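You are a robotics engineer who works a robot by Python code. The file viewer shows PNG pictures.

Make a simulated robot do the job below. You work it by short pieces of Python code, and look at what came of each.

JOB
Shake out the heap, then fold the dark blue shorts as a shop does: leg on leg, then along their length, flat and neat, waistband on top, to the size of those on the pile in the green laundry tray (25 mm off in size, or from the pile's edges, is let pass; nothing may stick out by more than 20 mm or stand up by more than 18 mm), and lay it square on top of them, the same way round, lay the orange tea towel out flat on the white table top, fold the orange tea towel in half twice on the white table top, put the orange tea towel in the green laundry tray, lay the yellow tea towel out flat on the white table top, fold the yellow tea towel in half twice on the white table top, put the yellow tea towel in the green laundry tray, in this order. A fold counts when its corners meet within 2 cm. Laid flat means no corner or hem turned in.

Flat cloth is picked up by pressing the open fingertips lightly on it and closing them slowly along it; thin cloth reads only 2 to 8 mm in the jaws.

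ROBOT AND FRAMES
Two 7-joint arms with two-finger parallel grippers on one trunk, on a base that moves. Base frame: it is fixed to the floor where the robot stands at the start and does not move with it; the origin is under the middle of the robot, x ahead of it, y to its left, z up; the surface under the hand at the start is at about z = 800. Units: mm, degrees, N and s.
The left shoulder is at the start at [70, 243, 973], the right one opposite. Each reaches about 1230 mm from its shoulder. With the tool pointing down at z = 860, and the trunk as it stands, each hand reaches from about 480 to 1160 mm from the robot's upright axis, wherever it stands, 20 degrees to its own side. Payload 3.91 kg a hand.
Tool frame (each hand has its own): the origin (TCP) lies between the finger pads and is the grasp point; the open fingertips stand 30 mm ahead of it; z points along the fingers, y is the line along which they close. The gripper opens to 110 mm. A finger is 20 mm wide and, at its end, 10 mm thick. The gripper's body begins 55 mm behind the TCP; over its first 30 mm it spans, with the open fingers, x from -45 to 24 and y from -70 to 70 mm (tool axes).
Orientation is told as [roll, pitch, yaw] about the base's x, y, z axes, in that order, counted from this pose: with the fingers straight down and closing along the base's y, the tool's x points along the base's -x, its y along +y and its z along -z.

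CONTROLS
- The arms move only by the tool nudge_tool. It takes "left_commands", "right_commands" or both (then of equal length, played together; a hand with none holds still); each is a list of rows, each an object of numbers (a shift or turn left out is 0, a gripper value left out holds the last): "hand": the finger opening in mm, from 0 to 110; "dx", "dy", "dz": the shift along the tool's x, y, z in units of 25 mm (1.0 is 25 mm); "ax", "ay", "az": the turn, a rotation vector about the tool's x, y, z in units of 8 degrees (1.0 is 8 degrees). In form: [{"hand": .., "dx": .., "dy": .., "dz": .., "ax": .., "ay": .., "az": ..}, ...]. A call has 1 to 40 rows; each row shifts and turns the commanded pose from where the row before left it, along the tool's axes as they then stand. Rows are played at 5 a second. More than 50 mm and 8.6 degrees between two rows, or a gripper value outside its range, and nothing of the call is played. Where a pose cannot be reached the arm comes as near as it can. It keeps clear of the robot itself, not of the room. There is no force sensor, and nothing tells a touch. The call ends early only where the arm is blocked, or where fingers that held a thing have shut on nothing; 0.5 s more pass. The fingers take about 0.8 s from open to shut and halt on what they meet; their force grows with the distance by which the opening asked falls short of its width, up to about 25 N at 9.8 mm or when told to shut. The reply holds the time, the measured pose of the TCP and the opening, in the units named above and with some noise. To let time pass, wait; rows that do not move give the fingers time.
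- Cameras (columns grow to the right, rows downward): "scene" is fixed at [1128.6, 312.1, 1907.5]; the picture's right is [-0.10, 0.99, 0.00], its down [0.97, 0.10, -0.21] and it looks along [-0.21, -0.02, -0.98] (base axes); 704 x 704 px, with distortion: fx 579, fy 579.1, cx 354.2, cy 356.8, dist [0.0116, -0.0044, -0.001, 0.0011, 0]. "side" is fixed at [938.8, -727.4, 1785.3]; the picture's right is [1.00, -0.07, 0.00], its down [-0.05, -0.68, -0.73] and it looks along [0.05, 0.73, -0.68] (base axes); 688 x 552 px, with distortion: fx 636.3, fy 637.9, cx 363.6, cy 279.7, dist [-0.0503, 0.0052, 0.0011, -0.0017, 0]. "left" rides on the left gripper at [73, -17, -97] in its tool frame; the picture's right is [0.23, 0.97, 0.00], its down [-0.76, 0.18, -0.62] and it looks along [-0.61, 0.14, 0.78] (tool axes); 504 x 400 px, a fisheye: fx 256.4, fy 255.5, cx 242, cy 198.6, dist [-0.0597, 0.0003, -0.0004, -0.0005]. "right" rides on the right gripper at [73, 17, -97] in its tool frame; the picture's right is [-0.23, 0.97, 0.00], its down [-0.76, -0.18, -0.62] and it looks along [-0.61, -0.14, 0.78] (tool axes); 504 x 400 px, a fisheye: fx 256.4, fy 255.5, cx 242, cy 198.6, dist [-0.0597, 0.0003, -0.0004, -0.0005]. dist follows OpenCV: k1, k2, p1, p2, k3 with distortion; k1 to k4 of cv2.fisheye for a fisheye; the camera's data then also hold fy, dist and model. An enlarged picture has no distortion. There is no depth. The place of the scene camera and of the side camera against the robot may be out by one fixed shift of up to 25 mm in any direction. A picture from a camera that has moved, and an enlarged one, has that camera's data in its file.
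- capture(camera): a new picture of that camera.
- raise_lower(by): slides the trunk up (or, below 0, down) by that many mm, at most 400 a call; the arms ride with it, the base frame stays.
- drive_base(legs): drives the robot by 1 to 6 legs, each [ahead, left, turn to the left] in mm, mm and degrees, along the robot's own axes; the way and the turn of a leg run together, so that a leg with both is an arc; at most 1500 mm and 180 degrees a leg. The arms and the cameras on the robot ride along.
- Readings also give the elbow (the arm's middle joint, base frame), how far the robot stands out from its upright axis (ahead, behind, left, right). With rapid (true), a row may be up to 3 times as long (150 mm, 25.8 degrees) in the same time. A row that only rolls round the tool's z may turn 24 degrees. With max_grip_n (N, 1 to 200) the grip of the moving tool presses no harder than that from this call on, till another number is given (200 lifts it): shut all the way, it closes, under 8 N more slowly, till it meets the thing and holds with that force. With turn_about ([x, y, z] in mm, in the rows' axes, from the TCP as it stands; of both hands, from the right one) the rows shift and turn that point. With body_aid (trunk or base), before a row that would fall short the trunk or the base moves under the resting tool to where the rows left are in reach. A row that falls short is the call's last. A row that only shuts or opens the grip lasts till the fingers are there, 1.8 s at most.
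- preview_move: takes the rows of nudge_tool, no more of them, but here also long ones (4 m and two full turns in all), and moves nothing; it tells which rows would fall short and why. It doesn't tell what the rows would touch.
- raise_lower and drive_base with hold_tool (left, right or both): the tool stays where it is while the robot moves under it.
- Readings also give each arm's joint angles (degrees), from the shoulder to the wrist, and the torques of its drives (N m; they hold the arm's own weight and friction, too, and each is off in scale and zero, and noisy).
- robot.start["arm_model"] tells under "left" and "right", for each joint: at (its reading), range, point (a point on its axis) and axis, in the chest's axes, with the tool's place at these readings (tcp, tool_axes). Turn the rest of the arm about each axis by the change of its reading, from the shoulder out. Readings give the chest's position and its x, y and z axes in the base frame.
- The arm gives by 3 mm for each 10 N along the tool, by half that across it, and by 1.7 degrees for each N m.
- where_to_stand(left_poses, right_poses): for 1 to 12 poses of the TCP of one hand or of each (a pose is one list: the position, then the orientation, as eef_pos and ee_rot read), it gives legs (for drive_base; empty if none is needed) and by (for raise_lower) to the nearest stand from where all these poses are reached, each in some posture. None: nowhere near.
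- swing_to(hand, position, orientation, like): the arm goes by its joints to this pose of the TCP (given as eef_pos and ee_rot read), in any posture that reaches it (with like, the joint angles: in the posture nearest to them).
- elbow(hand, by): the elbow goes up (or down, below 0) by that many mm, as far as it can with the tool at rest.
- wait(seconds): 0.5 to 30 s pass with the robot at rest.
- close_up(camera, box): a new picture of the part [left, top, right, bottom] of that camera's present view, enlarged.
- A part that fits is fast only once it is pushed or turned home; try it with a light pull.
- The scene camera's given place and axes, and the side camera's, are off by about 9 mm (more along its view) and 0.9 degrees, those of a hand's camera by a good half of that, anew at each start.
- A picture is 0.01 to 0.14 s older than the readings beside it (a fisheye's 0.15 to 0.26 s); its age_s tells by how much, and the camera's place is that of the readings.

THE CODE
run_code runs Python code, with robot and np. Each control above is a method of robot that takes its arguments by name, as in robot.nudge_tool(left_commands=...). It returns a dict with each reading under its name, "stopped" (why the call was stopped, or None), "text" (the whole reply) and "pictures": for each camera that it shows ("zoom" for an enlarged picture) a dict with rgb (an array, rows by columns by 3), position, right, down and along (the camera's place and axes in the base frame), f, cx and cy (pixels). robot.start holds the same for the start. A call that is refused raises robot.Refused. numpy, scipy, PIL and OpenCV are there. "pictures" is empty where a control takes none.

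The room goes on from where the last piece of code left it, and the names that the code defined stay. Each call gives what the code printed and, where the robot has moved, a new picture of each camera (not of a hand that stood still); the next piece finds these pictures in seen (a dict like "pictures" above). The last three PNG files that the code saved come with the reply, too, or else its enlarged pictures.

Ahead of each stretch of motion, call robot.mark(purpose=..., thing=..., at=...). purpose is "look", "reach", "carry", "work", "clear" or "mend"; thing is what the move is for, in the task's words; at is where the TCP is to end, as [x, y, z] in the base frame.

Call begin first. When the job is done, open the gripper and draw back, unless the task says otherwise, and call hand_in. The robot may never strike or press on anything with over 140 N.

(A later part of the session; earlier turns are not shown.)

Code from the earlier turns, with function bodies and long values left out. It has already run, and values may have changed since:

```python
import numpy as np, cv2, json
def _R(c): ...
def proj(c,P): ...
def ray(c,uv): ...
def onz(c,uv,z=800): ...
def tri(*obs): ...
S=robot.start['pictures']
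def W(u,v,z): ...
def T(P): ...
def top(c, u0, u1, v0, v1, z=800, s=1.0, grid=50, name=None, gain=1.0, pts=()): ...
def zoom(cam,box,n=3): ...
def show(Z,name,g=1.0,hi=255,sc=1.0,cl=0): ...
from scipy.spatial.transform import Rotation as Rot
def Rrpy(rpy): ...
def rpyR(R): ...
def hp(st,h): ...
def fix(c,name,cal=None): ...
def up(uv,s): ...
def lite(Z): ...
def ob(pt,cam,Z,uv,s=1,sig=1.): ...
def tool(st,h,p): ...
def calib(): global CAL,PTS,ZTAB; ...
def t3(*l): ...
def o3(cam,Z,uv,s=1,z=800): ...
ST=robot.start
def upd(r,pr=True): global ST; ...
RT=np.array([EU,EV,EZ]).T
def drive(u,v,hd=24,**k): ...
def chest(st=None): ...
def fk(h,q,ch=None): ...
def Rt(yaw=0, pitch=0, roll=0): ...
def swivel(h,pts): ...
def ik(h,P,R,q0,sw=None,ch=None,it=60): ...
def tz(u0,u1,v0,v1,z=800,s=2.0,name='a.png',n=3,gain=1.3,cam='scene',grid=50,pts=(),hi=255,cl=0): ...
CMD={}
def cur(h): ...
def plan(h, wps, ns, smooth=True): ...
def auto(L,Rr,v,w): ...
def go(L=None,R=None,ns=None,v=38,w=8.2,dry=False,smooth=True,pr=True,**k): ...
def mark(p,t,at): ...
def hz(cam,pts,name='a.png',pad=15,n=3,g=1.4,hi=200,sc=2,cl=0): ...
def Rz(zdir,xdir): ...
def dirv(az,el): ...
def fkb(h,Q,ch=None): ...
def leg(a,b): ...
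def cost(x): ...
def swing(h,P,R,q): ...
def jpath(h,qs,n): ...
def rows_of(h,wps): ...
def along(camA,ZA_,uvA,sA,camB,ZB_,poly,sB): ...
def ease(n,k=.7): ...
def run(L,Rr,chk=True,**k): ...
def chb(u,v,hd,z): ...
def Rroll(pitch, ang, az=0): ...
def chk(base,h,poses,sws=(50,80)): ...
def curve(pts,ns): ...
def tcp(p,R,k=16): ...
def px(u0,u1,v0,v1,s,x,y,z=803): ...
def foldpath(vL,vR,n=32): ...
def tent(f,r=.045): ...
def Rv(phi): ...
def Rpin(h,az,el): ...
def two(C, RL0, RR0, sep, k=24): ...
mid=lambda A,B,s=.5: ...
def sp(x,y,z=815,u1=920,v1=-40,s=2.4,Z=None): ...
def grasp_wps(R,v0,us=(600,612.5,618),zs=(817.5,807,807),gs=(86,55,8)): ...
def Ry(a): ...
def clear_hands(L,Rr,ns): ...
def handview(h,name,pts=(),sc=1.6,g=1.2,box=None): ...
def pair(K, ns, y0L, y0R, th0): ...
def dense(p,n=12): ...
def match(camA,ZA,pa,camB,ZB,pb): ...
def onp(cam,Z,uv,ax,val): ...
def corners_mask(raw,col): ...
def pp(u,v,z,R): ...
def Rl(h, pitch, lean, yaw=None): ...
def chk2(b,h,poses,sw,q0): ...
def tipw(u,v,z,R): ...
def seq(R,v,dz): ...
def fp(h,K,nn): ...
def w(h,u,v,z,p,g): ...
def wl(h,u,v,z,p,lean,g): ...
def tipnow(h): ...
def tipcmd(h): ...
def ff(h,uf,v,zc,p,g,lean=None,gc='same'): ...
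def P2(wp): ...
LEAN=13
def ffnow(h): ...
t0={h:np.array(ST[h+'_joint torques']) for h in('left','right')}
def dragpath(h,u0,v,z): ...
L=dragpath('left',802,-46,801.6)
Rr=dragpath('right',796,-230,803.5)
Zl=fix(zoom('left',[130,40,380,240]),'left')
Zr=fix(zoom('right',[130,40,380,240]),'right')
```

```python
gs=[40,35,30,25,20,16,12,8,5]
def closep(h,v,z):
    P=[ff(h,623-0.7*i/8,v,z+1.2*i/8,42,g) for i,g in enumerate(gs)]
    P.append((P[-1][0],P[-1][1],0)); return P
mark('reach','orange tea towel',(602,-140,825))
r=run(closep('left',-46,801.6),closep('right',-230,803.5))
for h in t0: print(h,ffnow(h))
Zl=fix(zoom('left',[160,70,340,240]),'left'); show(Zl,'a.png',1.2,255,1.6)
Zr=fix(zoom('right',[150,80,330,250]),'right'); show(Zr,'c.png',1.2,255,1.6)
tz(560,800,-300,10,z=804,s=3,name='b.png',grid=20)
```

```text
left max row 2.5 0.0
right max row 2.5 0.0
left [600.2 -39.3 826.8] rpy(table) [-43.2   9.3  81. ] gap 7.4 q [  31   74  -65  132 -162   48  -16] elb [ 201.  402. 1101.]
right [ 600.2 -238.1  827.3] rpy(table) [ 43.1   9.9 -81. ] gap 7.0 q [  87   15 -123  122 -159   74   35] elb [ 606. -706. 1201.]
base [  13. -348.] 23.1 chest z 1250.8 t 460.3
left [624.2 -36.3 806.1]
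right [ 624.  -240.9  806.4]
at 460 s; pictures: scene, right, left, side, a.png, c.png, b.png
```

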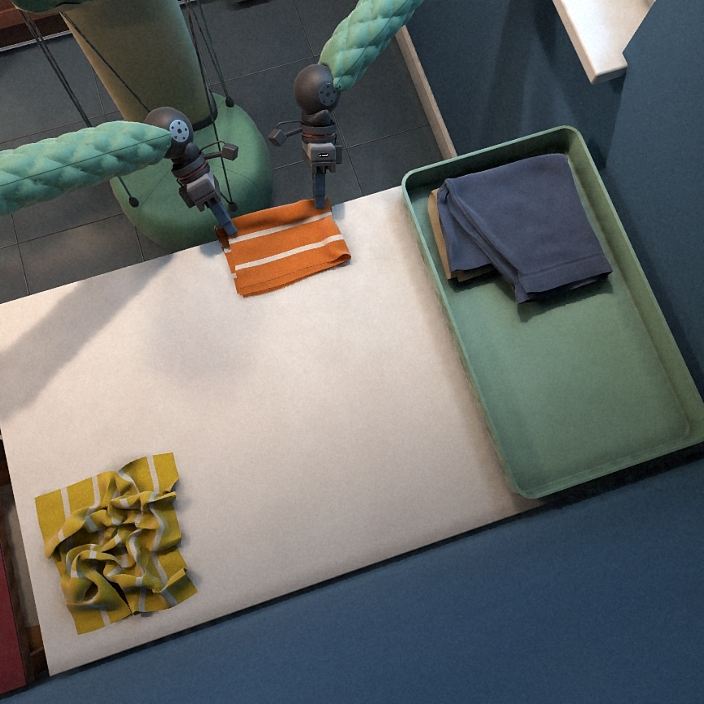

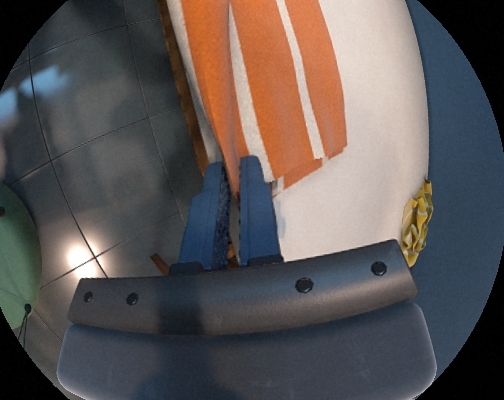

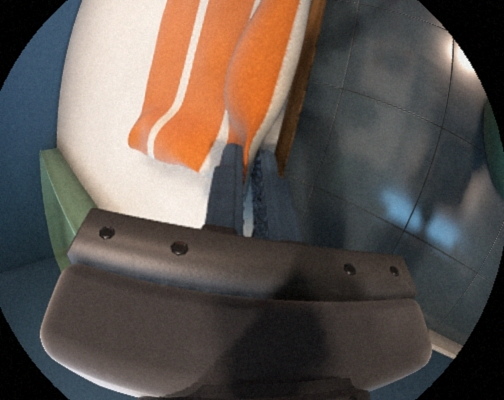

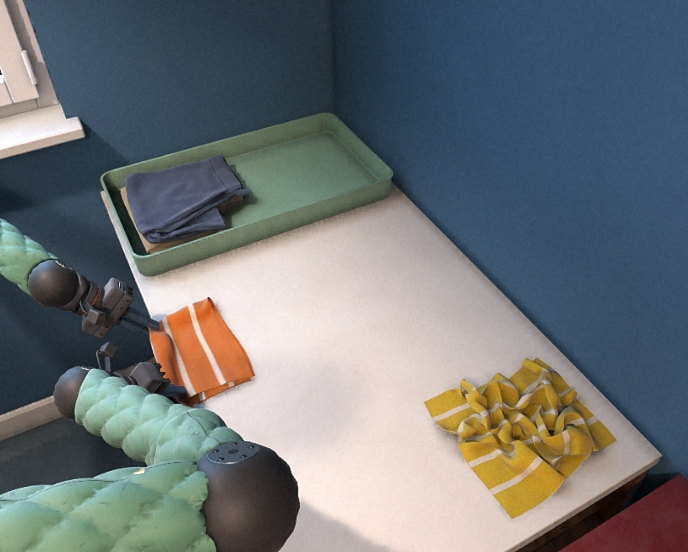

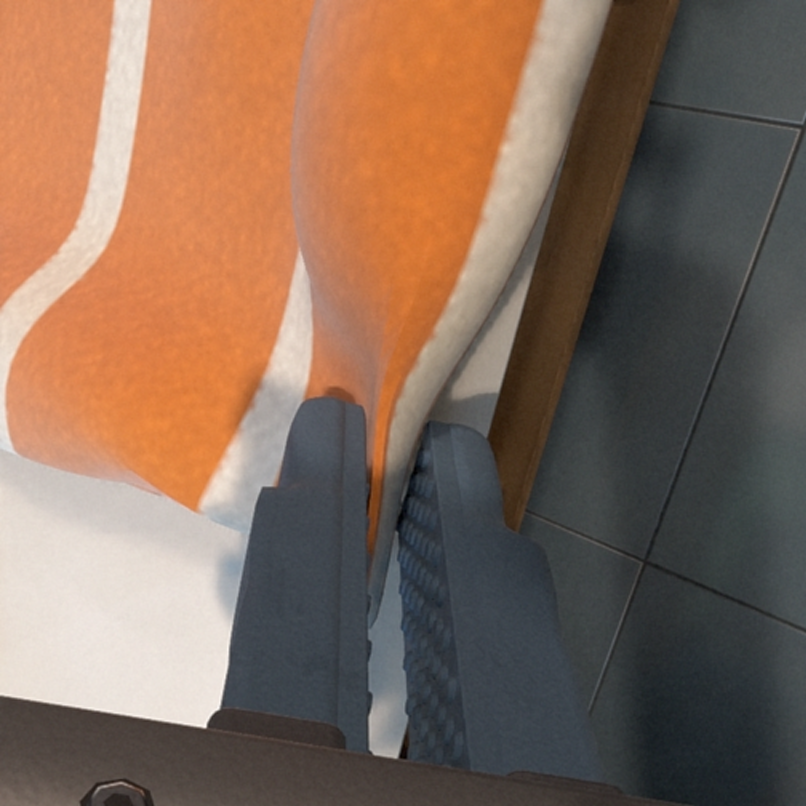

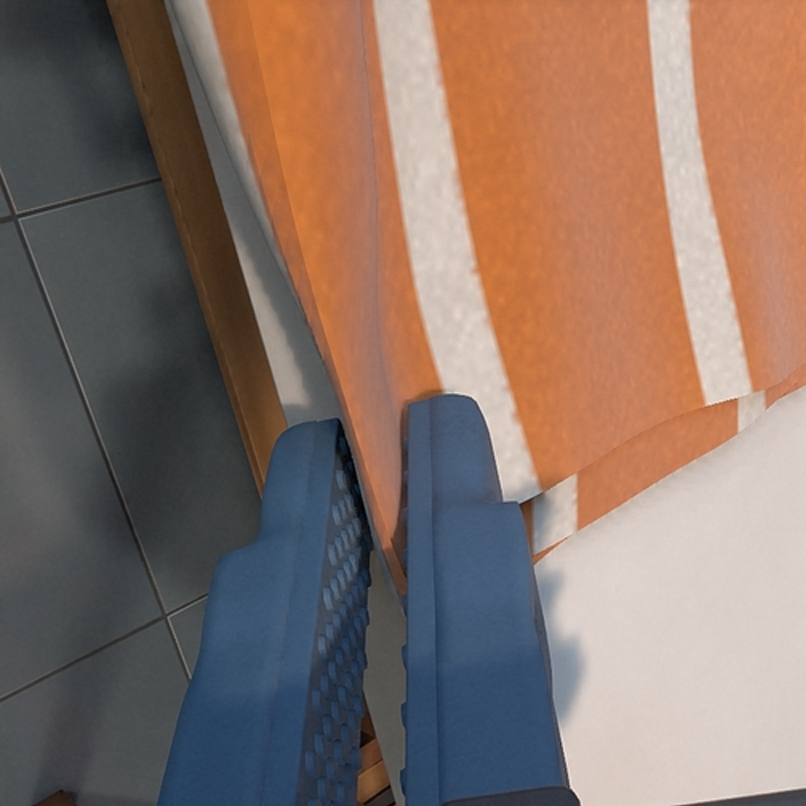

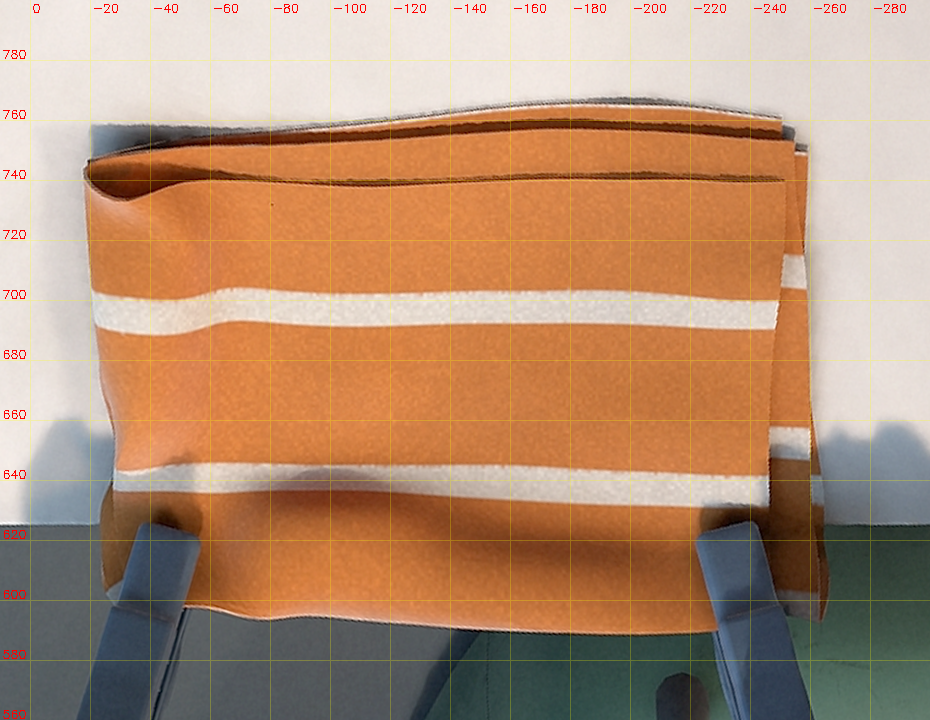

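```python
SEP=184
def duo(cu,cv,z,p,yaw=0,g=None,sep=None,lean=None):
    sep=sep or SEP; lean=LEAN if lean is None else lean
    Q=Rot.from_euler('z',yaw,degrees=True).as_matrix(); out=[]
    for h,s in(('left',1),('right',-1)):
        R=Q@Rl(h,p,lean); c=np.array([cu,cv,z])+Q@np.array([0,s*sep/2,0])
        out.append((tipw(*c,R),R,g))
    return out
def duos(K,ns,**k):
    D=[duo(*row,**k) for row in curve(K,ns)]; return [d[0] for d in D],[d[1] for d in D]
print(tipcmd('left'),tipcmd('right'))
for b in [(285,-295,24,1251),(280,-270,22,1251),(300,-280,22,1251)]:
    print(b)
    D=[duo(1160,310,1030,22),duo(1235,310,952,25),duo(1150,310,862,12),duo(1087,310,812,8)]
    for i,h in enumerate(('left','right')):
        for sw in (60,85): chk2(b,h,[P2(d[i]) for d in D],sw,[95,31,-102,51,-59,65,-105] if i==0 else [96,12,-99,71,-105,65,-5])
```

```text
[618.9 -46.  802.8] [ 618.9 -230.   804.7]
(285, -295, 24, 1251)
  left 60 [102, 28, -124, 52, -45, 56, -107] e0.00 elb[599, 362, 1338] | [90, 16, -121, 28, -39, 59, -118] e0.00 elb[683, 282, 1241] | [89, 22, -121, 39, -48, 62, -110] e0.00 elb[647, 324, 1226] | [88, 28, -122, 50, -52, 60, -105] e0.00 elb[606, 363, 1224]
  left 85 [90, 32, -96, 52, -70, 66, -100] e0.00 elb[585, 382, 1257] | [85, 18, -95, 28, -66, 63, -114] e0.00 elb[674, 290, 1205] | [80, 25, -94, 39, -73, 70, -105] e0.00 elb[629, 335, 1170] | [77, 31, -94, 50, -77, 69, -100] e0.00 elb[578, 374, 1149]
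  right 60 [103, 6, -118, 66, -87, 56, -6] e0.00 elb[940, -292, 1366] | [96, 3, -120, 53, -89, 51, -13] e0.00 elb[939, -263, 1296] | [93, 3, -122, 58, -79, 50, -13] e0.00 elb[941, -263, 1265] | [91, 3, -123, 63, -79, 48, -7] e0.00 elb[941, -263, 1249]
  right 85 [91, 10, -95, 66, -107, 70, -8] e0.00 elb[962, -317, 1262] | [86, 6, -97, 53, -110, 62, -15] e0.00 elb[950, -288, 1214] | [82, 7, -99, 58, -100, 63, -13] e0.00 elb[949, -295, 1176] | [80, 7, -100, 63, -100, 61, -7] e0.00 elb[947, -303, 1153]
(280, -270, 22, 1251)
  left 60 [103, 31, -125, 57, -46, 54, -103] e0.00 elb[597, 391, 1347] | [92, 21, -121, 36, -41, 55, -113] e0.00 elb[673, 325, 1259] | [90, 26, -122, 45, -49, 60, -106] e0.00 elb[643, 359, 1239] | [89, 31, -123, 55, -54, 58, -102] e0.00 elb[606, 394, 1233]
  left 85 [91, 35, -96, 57, -72, 65, -96] e0.00 elb[581, 414, 1259] | [85, 23, -95, 36, -68, 61, -108] e0.00 elb[661, 337, 1208] | [80, 28, -94, 45, -75, 68, -101] e0.00 elb[621, 372, 1172] | [77, 34, -94, 55, -78, 68, -96] e0.00 elb[575, 407, 1150]
  right 60 [104, 6, -118, 68, -87, 55, -6] e0.00 elb[934, -289, 1369] | [96, 3, -120, 55, -89, 50, -14] e0.00 elb[934, -260, 1299] | [93, 3, -122, 59, -79, 50, -13] e0.00 elb[936, -260, 1267] | [91, 3, -123, 65, -79, 47, -8] e0.00 elb[937, -261, 1252]
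  right 85 [91, 10, -95, 68, -107, 70, -8] e0.00 elb[956, -315, 1262] | [86, 6, -97, 55, -109, 62, -16] e0.00 elb[945, -286, 1215] | [82, 7, -99, 59, -100, 62, -13] e0.00 elb[943, -293, 1177] | [80, 8, -100, 65, -100, 61, -8] e0.00 elb[942, -301, 1153]
(300, -280, 22, 1251)
  left 60 [105, 33, -126, 60, -47, 54, -103] e0.00 elb[598, 394, 1354] | [94, 24, -122, 41, -42, 53, -112] e0.00 elb[673, 338, 1271] | [91, 28, -122, 49, -50, 58, -105] e0.00 elb[644, 368, 1248] | [90, 33, -123, 58, -54, 57, -101] e0.00 elb[608, 398, 1239]
  left 85 [91, 37, -96, 60, -72, 65, -96] e0.00 elb[581, 418, 1260] | [85, 27, -95, 41, -69, 61, -106] e0.00 elb[658, 352, 1210] | [80, 31, -94, 49, -75, 68, -100] e0.00 elb[620, 381, 1174] | [77, 37, -93, 58, -79, 68, -96] e0.00 elb[575, 411, 1151]
  right 60 [104, 5, -118, 69, -88, 56, -4] e0.00 elb[951, -294, 1372] | [97, 2, -120, 57, -90, 51, -11] e0.00 elb[952, -266, 1303] | [93, 2, -122, 61, -80, 50, -11] e0.00 elb[954, -265, 1271] | [92, 2, -123, 66, -81, 47, -5] e0.00 elb[954, -264, 1255]
  right 85 [91, 9, -95, 69, -107, 70, -6] e0.00 elb[974, -320, 1263] | [86, 6, -97, 57, -110, 63, -13] e0.00 elb[964, -293, 1215] | [82, 6, -99, 61, -101, 63, -11] e0.00 elb[962, -299, 1177] | [80, 7, -101, 66, -101, 61, -6] e0.00 elb[960, -305, 1154]
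at 460 s; pictures: none, as the robot has not moved
```

```python
K=[(618.9,-138,803.7,42,0),(624,-138,825,40,0),(668,-139,905,30,0),(760,-145,982,24,-5),(920,-160,1025,22,-17),(1060,-170,1032,22,-24.4)]
L,Rr=duos(K,[2,4,4,5,5])
mark('carry','orange tea towel',(1075,310,840))
r=run(L,Rr)
S0=fix(robot.capture(camera='side')['pictures']['side'],'side')
p=np.ravel(proj(S0,W(1060,-170,960)))
Zs=fix(zoom('side',[int(p[0]-110),int(p[1]-100),int(p[0]+110),int(p[1]+80)]),'side'); show(Zs,'a.png',1.2,255,1.3)
```

```text
left max row 40.0 2.9
right max row 31.0 2.9
left [1094.   -76.5 1057.2] rpy(table) [-22.8  12.1  60.6] gap 4.1 q [ 77  31 -61  57 -98  80 -96] elb [ 561.  137. 1158.]
right [1011.6 -258.2 1056.8] rpy(table) [  22.6   11.9 -109.3] gap 6.3 q [ 100   10 -108   70  -97   62   -5] elb [ 611. -658. 1331.]
base [  13. -348.] 23.1 chest z 1250.9 t 465.5
at 466 s; pictures: scene, right, left, side, a.png
```

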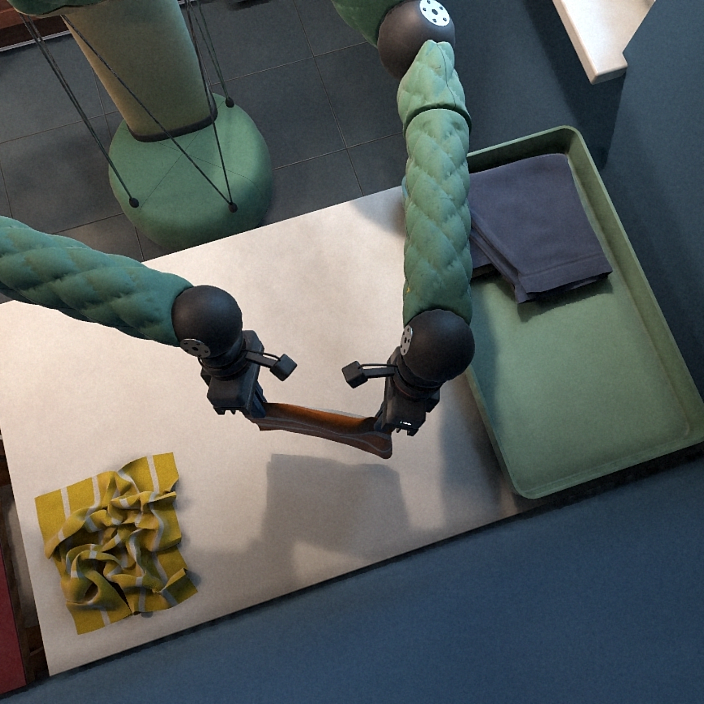

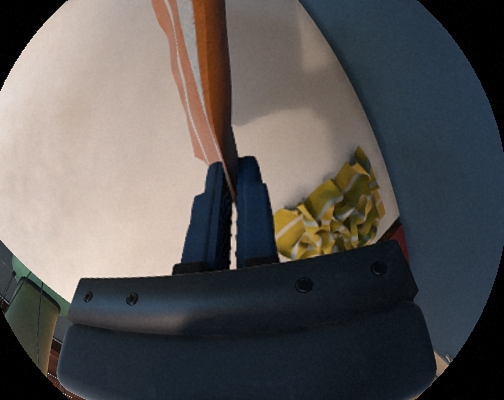

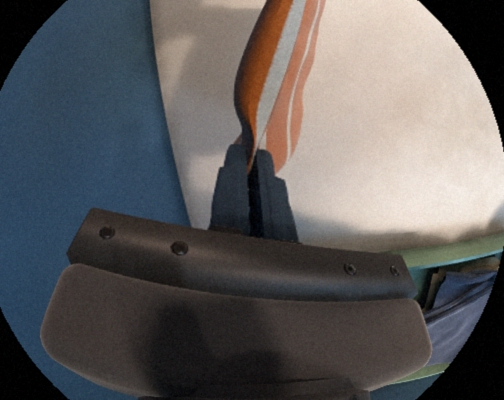

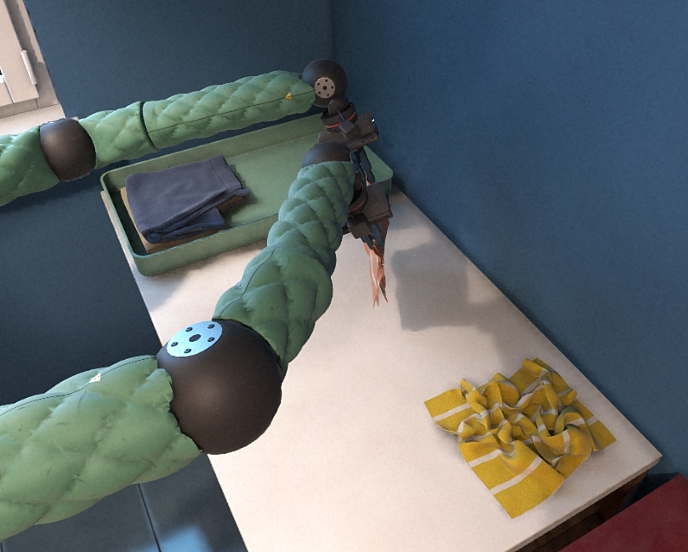

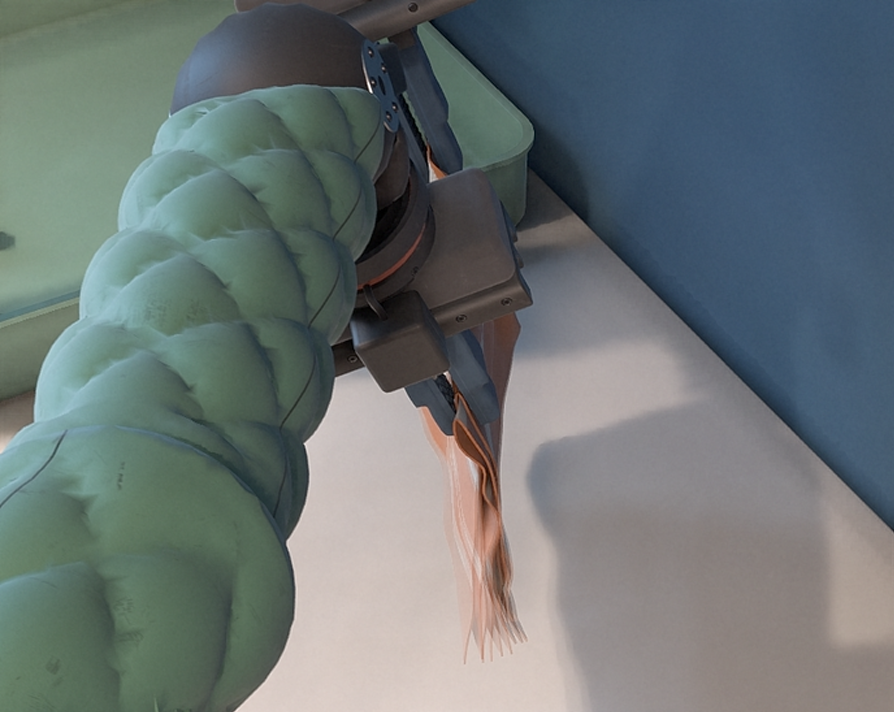

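```python
r=drive(285,-285,47.5); CMD.clear()
print(tipnow('left'),tipnow('right'))
tz(900,1330,100,540,z=805,s=2,name='b.png')
S0=fix(robot.capture(camera='side')['pictures']['side'],'side')
p=np.ravel(proj(S0,W(1160,310,930)))
Zs=fix(zoom('side',[int(p[0]-100),max(0,int(p[1]-100)),int(p[0]+100),int(p[1]+70)],1),'side'); show(Zs,'a.png',1.3,255,1.3)
```

```text
left [1152.7  416.3 1057.1] rpy(table) [-22.8  12.1  85.3] gap 4.1 q [ 77  31 -61  57 -98  80 -96] elb [ 579.  386. 1158.]
right [1154.3  216.7 1056.5] rpy(table) [ 22.6  12.  -84.7] gap 6.3 q [ 100   10 -108   70  -97   62   -4] elb [ 959. -315. 1331.]
base [ 281. -286.] 47.8 chest z 1250.9 t 472.2
[1163.8  409.5 1030.1] [1165.3  223.5 1029.4]
at 473 s; pictures: scene, right, left, side, b.png, a.png
```

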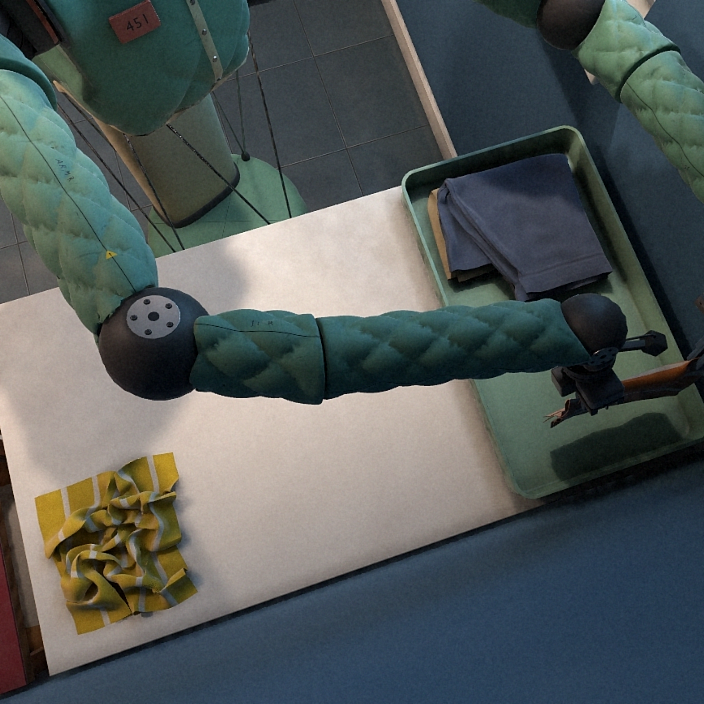

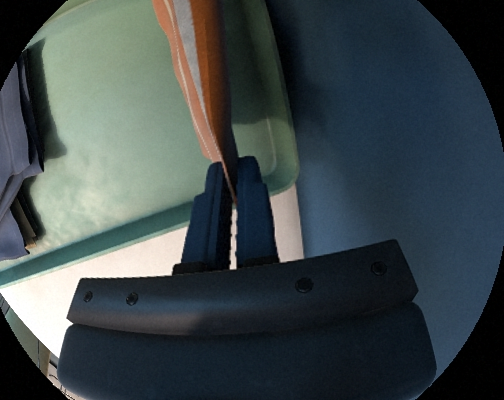

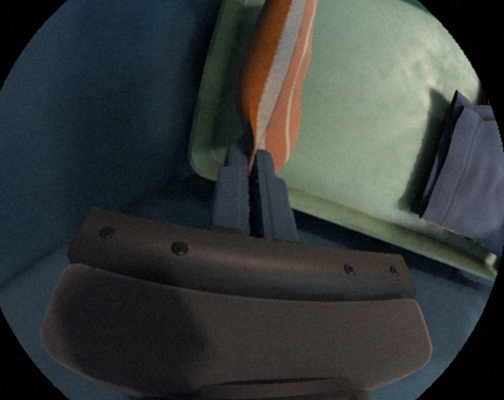

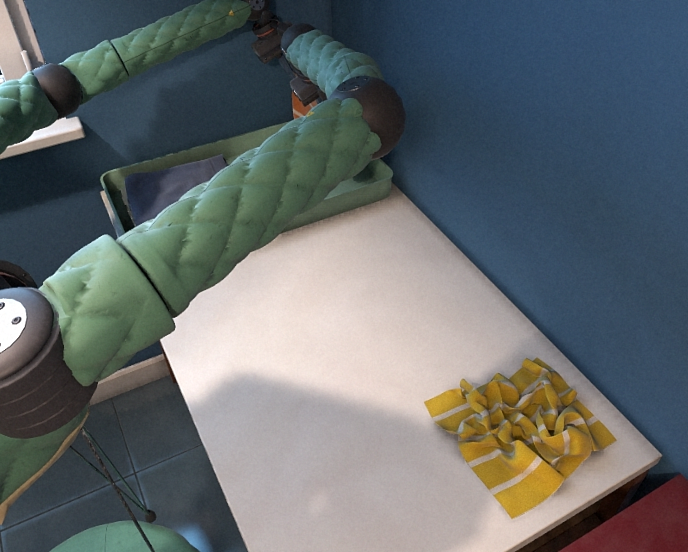

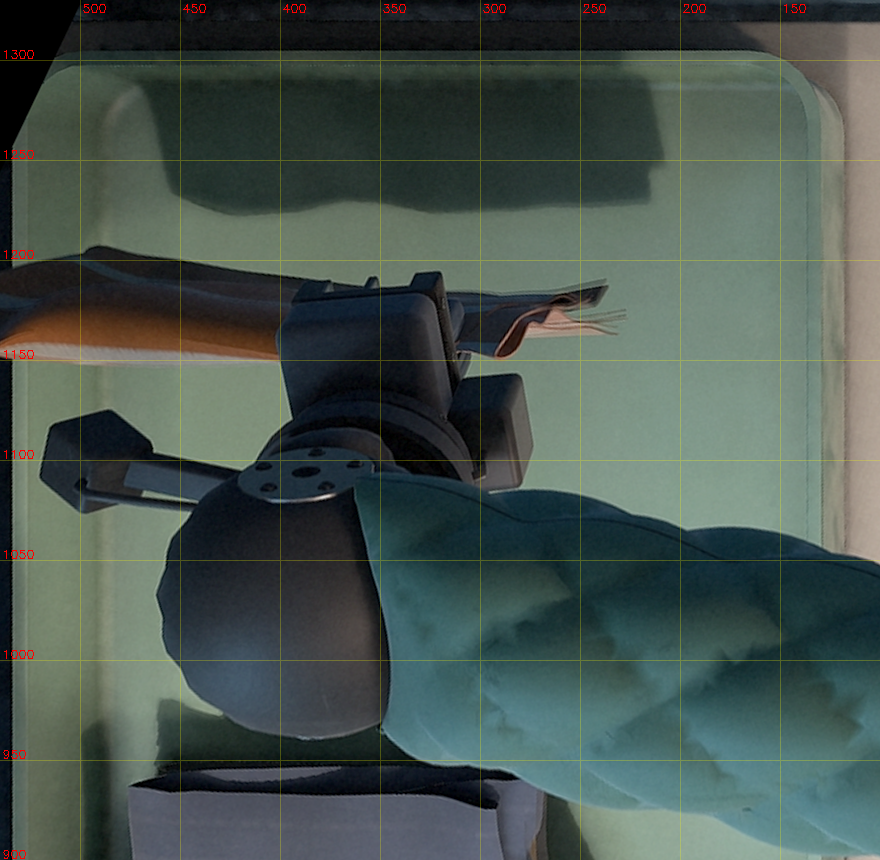

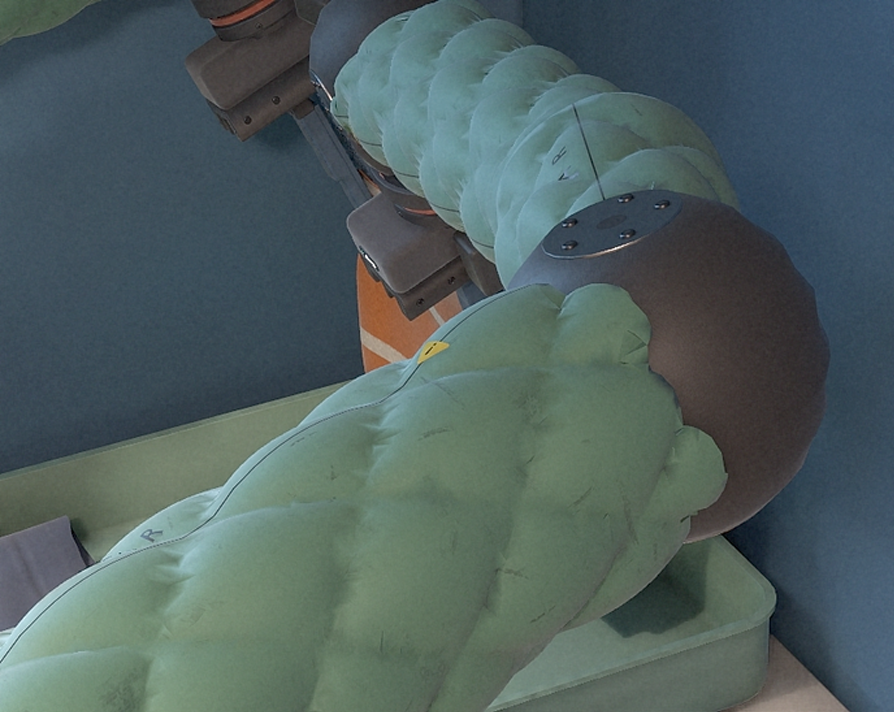

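```python
SEP=186
K=[(1164.5,316.5,1030,22,0.4),(1234,315,980,25,0),(1233,315,952,25,0),(1206,315,916,20,0),(1152,315,864,12,0),(1106,315,825,7,0),(1090,315,813,5,0)]
L,Rr=duos(K,[6,3,3,4,4,3])
mark('carry','orange tea towel',(1087,315,842))
r=run(L,Rr)
print(tipnow('left'),tipnow('right'))
tz(1000,1310,140,500,z=805,s=2.5,name='b.png',grid=20,gain=1.8)
Zl=fix(zoom('left',[20,20,400,260]),'left'); show(Zl,'a.png',1.6,255,1.6)
Zr=fix(zoom('right',[130,20,490,260]),'right'); show(Zr,'c.png',1.6,255,1.6)
```

```text
left max row 20.3 2.2
right max row 19.5 2.2
left [1086.9  412.8  846.1] rpy(table) [-5.6 13.2 88.7] gap 5.2 q [ 68  30 -67  52 -98  82 -97] elb [ 567.  371. 1082.]
right [1087.5  214.   846. ] rpy(table) [  5.4  13.4 -88.9] gap 6.7 q [  85    9 -107   66  -92   57   -7] elb [ 956. -301. 1194.]
base [ 281. -286.] 47.7 chest z 1251.4 t 478.4
[1089.6  405.9  817. ] [1090.1  221.   816.9]
at 479 s; pictures: scene, right, left, side, b.png, a.png, c.png
```

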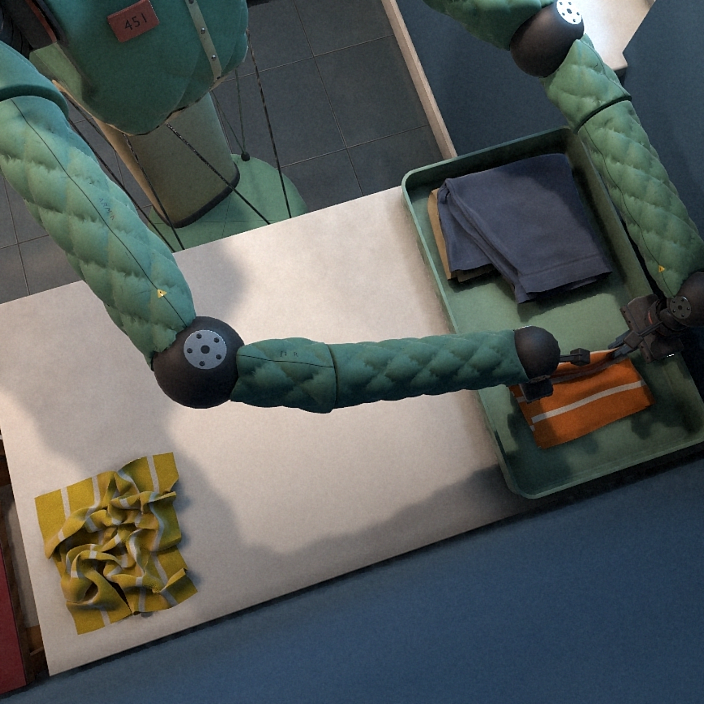

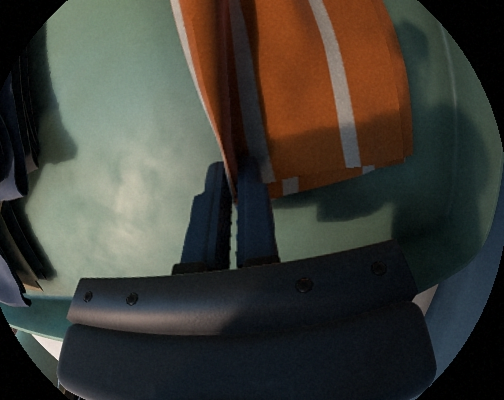

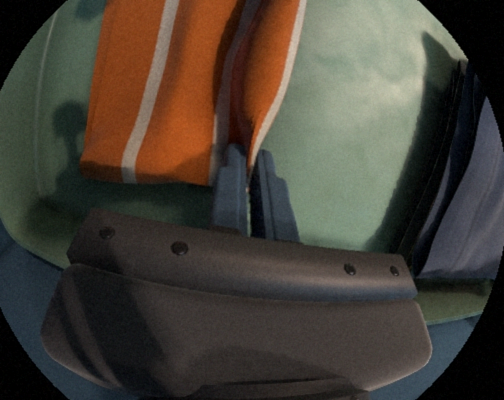

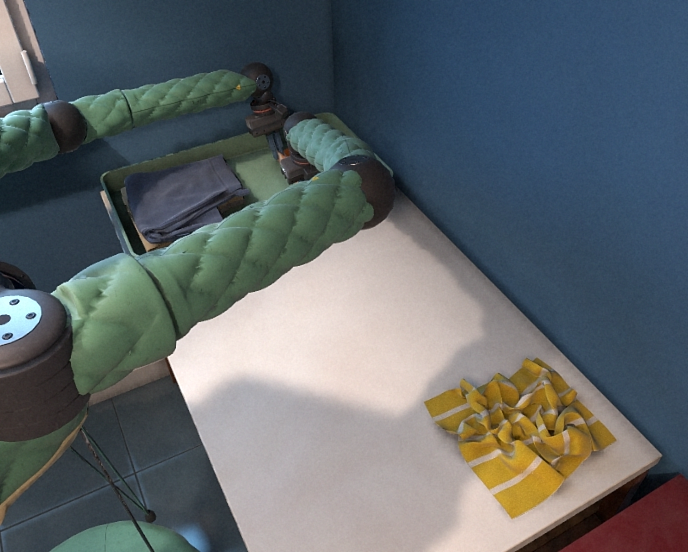

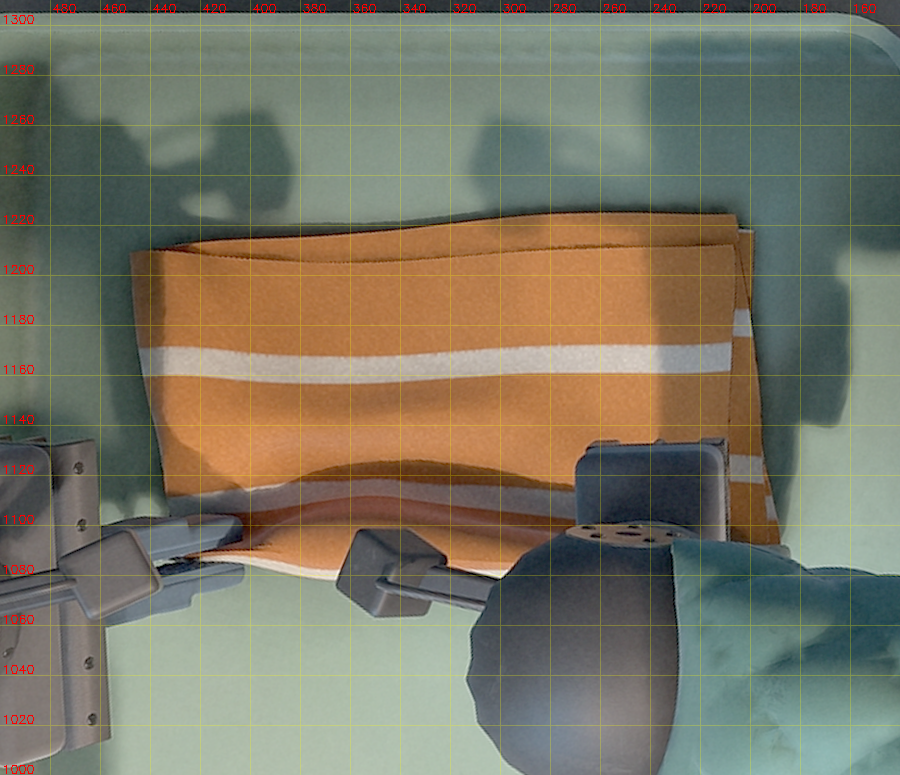

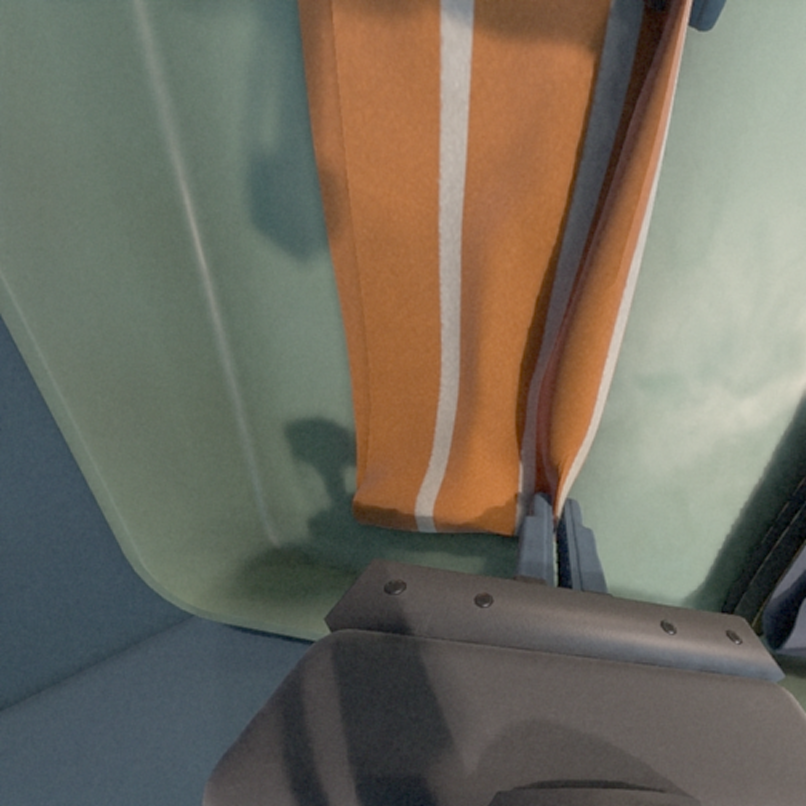

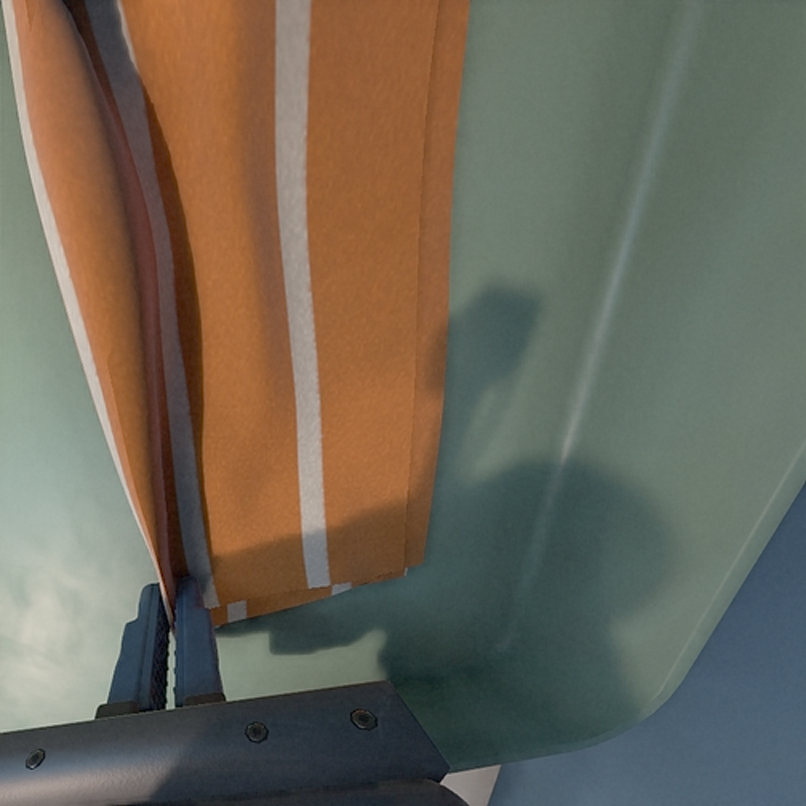

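```python
print(ffnow('left'),ffnow('right'))
def rel(h,v):
    return [ff(h,1092.7,v,z,p,g) for z,p,g in[(812.5,5,10),(813,4,17),(813,3,25),(813,2,33),(813,2,41),(813,2,48)]]
mark('clear','orange tea towel',(1065,315,845))
r=run(rel('left',408),rel('right',222))
print(ffnow('left'),ffnow('right'))
tz(1000,1310,140,500,z=807,s=2.5,name='b.png',grid=20,gain=1.8)
Zl=fix(zoom('left',[100,20,400,260]),'left'); show(Zl,'a.png',1.6,255,1.6)
Zr=fix(zoom('right',[130,20,430,260]),'right'); show(Zr,'c.png',1.6,255,1.6)
```

```text
[1092.5  415.7  815. ] [1093.7  211.2  814.9]
left max row 4.0 1.0
right max row 4.0 1.0
left [1065.2  414.8  844.5] rpy(table) [-2.  13.  89.5] gap 48.5 q [ 68  32 -68  55 -98  86 -95] elb [ 554.  382. 1083.]
right [1066.9  215.   844.7] rpy(table) [  1.9  13.1 -89.7] gap 47.7 q [  85    9 -106   68  -90   59   -6] elb [ 957. -305. 1191.]
base [ 281. -286.] 47.7 chest z 1251.1 t 480.8
[1090.5  417.8  813.9] [1091.7  212.   814. ]
at 481 s; pictures: scene, right, left, side, b.png, a.png, c.png
```

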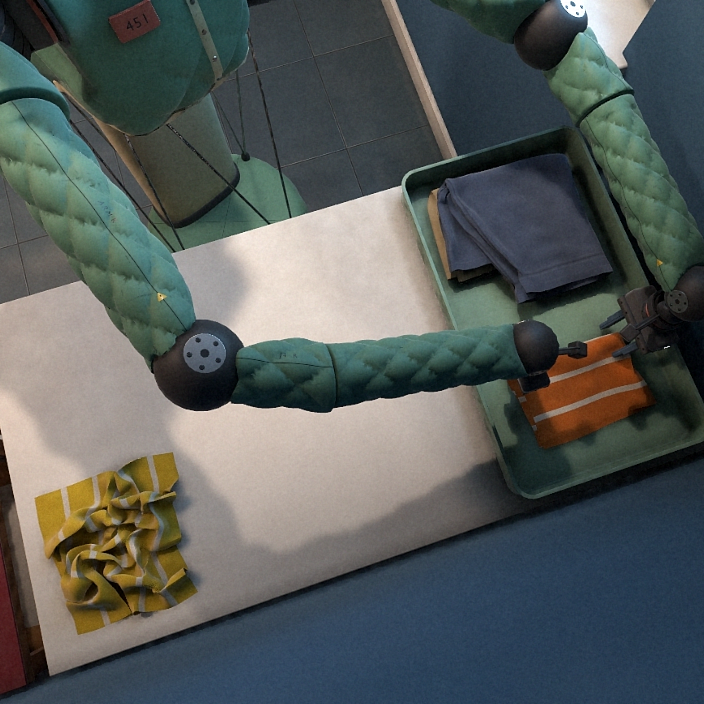

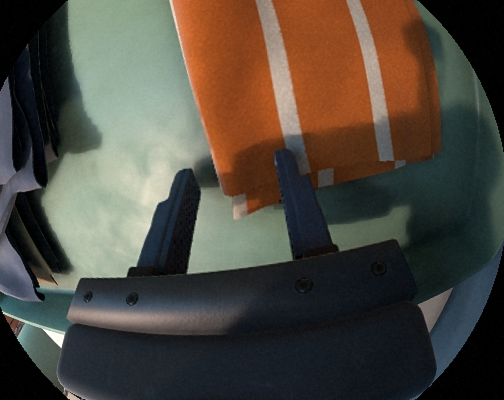

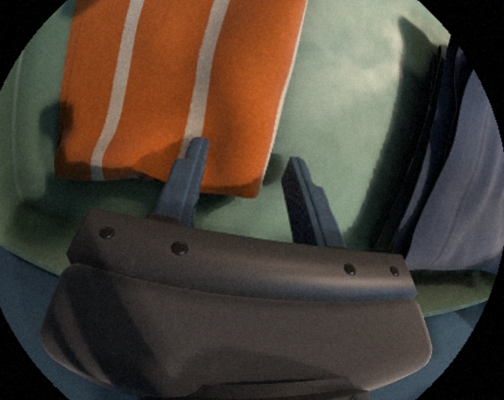

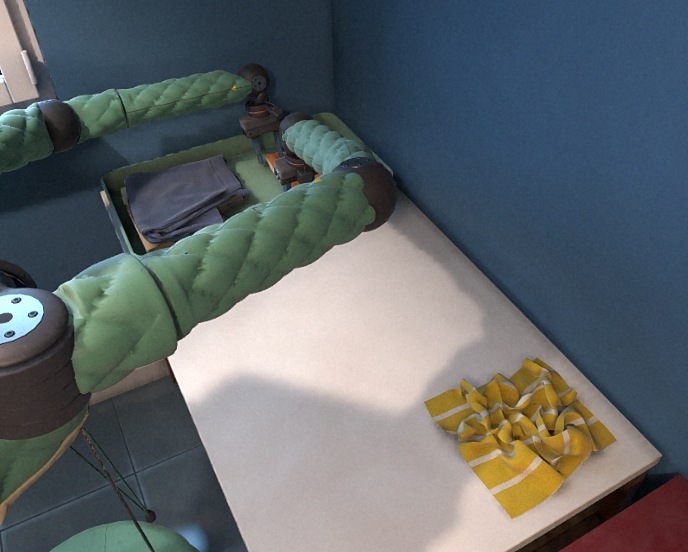

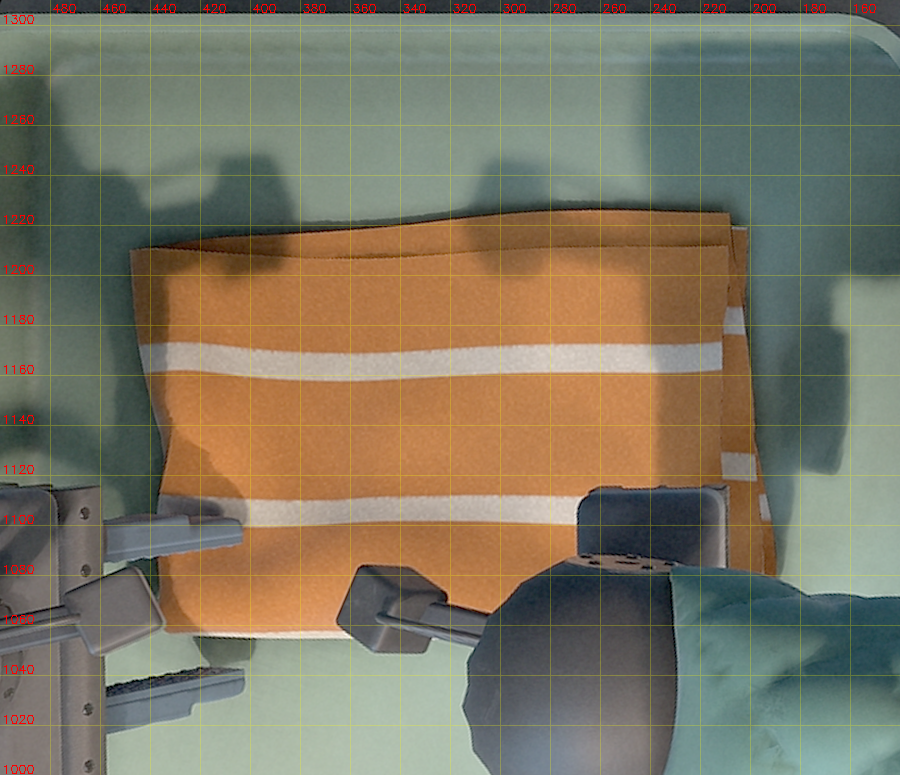

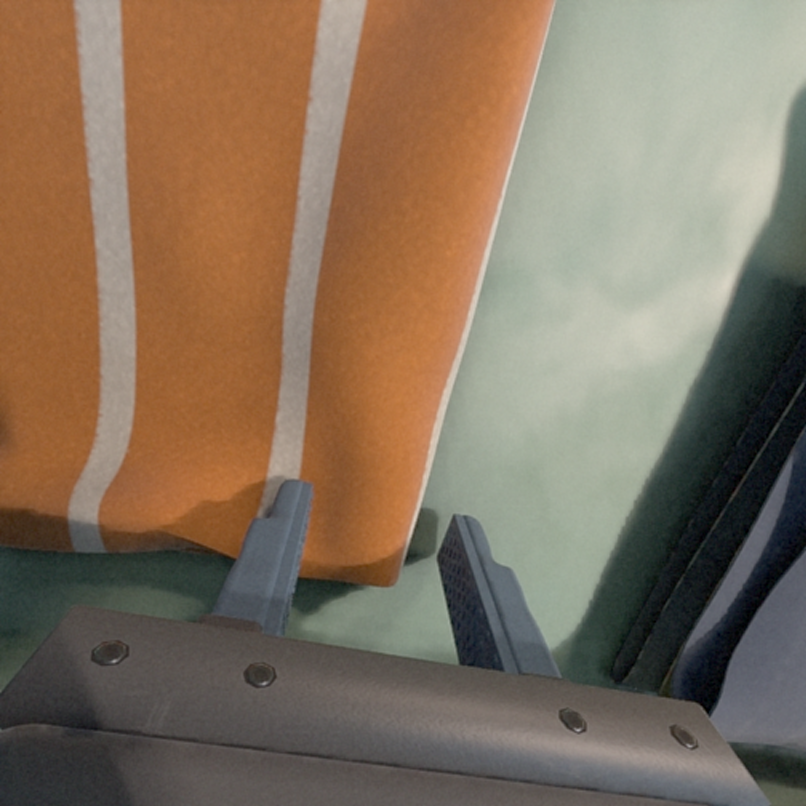

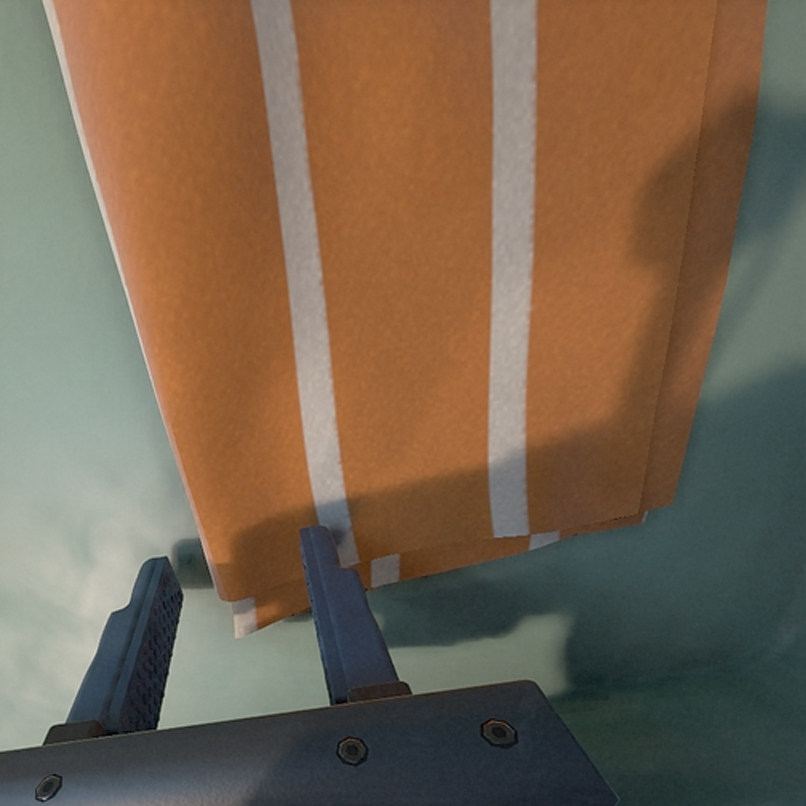

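```python
tz(970,1310,-770,-420,z=801,s=3,name='a.png',grid=20,gain=1.4)
from PIL import Image
print(type(S),list(S.keys()))
SP=S['pictures'] if 'pictures' in S else S
ims=[SP[k]['rgb'] for k in('left','right')]
Image.fromarray(np.hstack(ims)).resize((1512,600)).save('b.png')
for k in('left','right'): print(T(SP[k]['position']),T(SP[k]['along']))
Zr=fix(robot.capture(camera='right')['pictures']['right'],'right')
Image.fromarray(np.clip(Zr['rgb']*1.8,0,255).astype('uint8')).resize((1008,800)).save('c.png')
```

```text
<class 'dict'> ['scene', 'right', 'left', 'side']
[ 698.28876919  317.20410593 1153.2       ] [ 0.60788303 -0.11597485 -0.7855    ]
[ 590.46546399 -308.75742232 1234.1       ] [ 0.49562856 -0.37621587 -0.7828    ]
at 481 s; pictures: a.png, b.png, c.png
```

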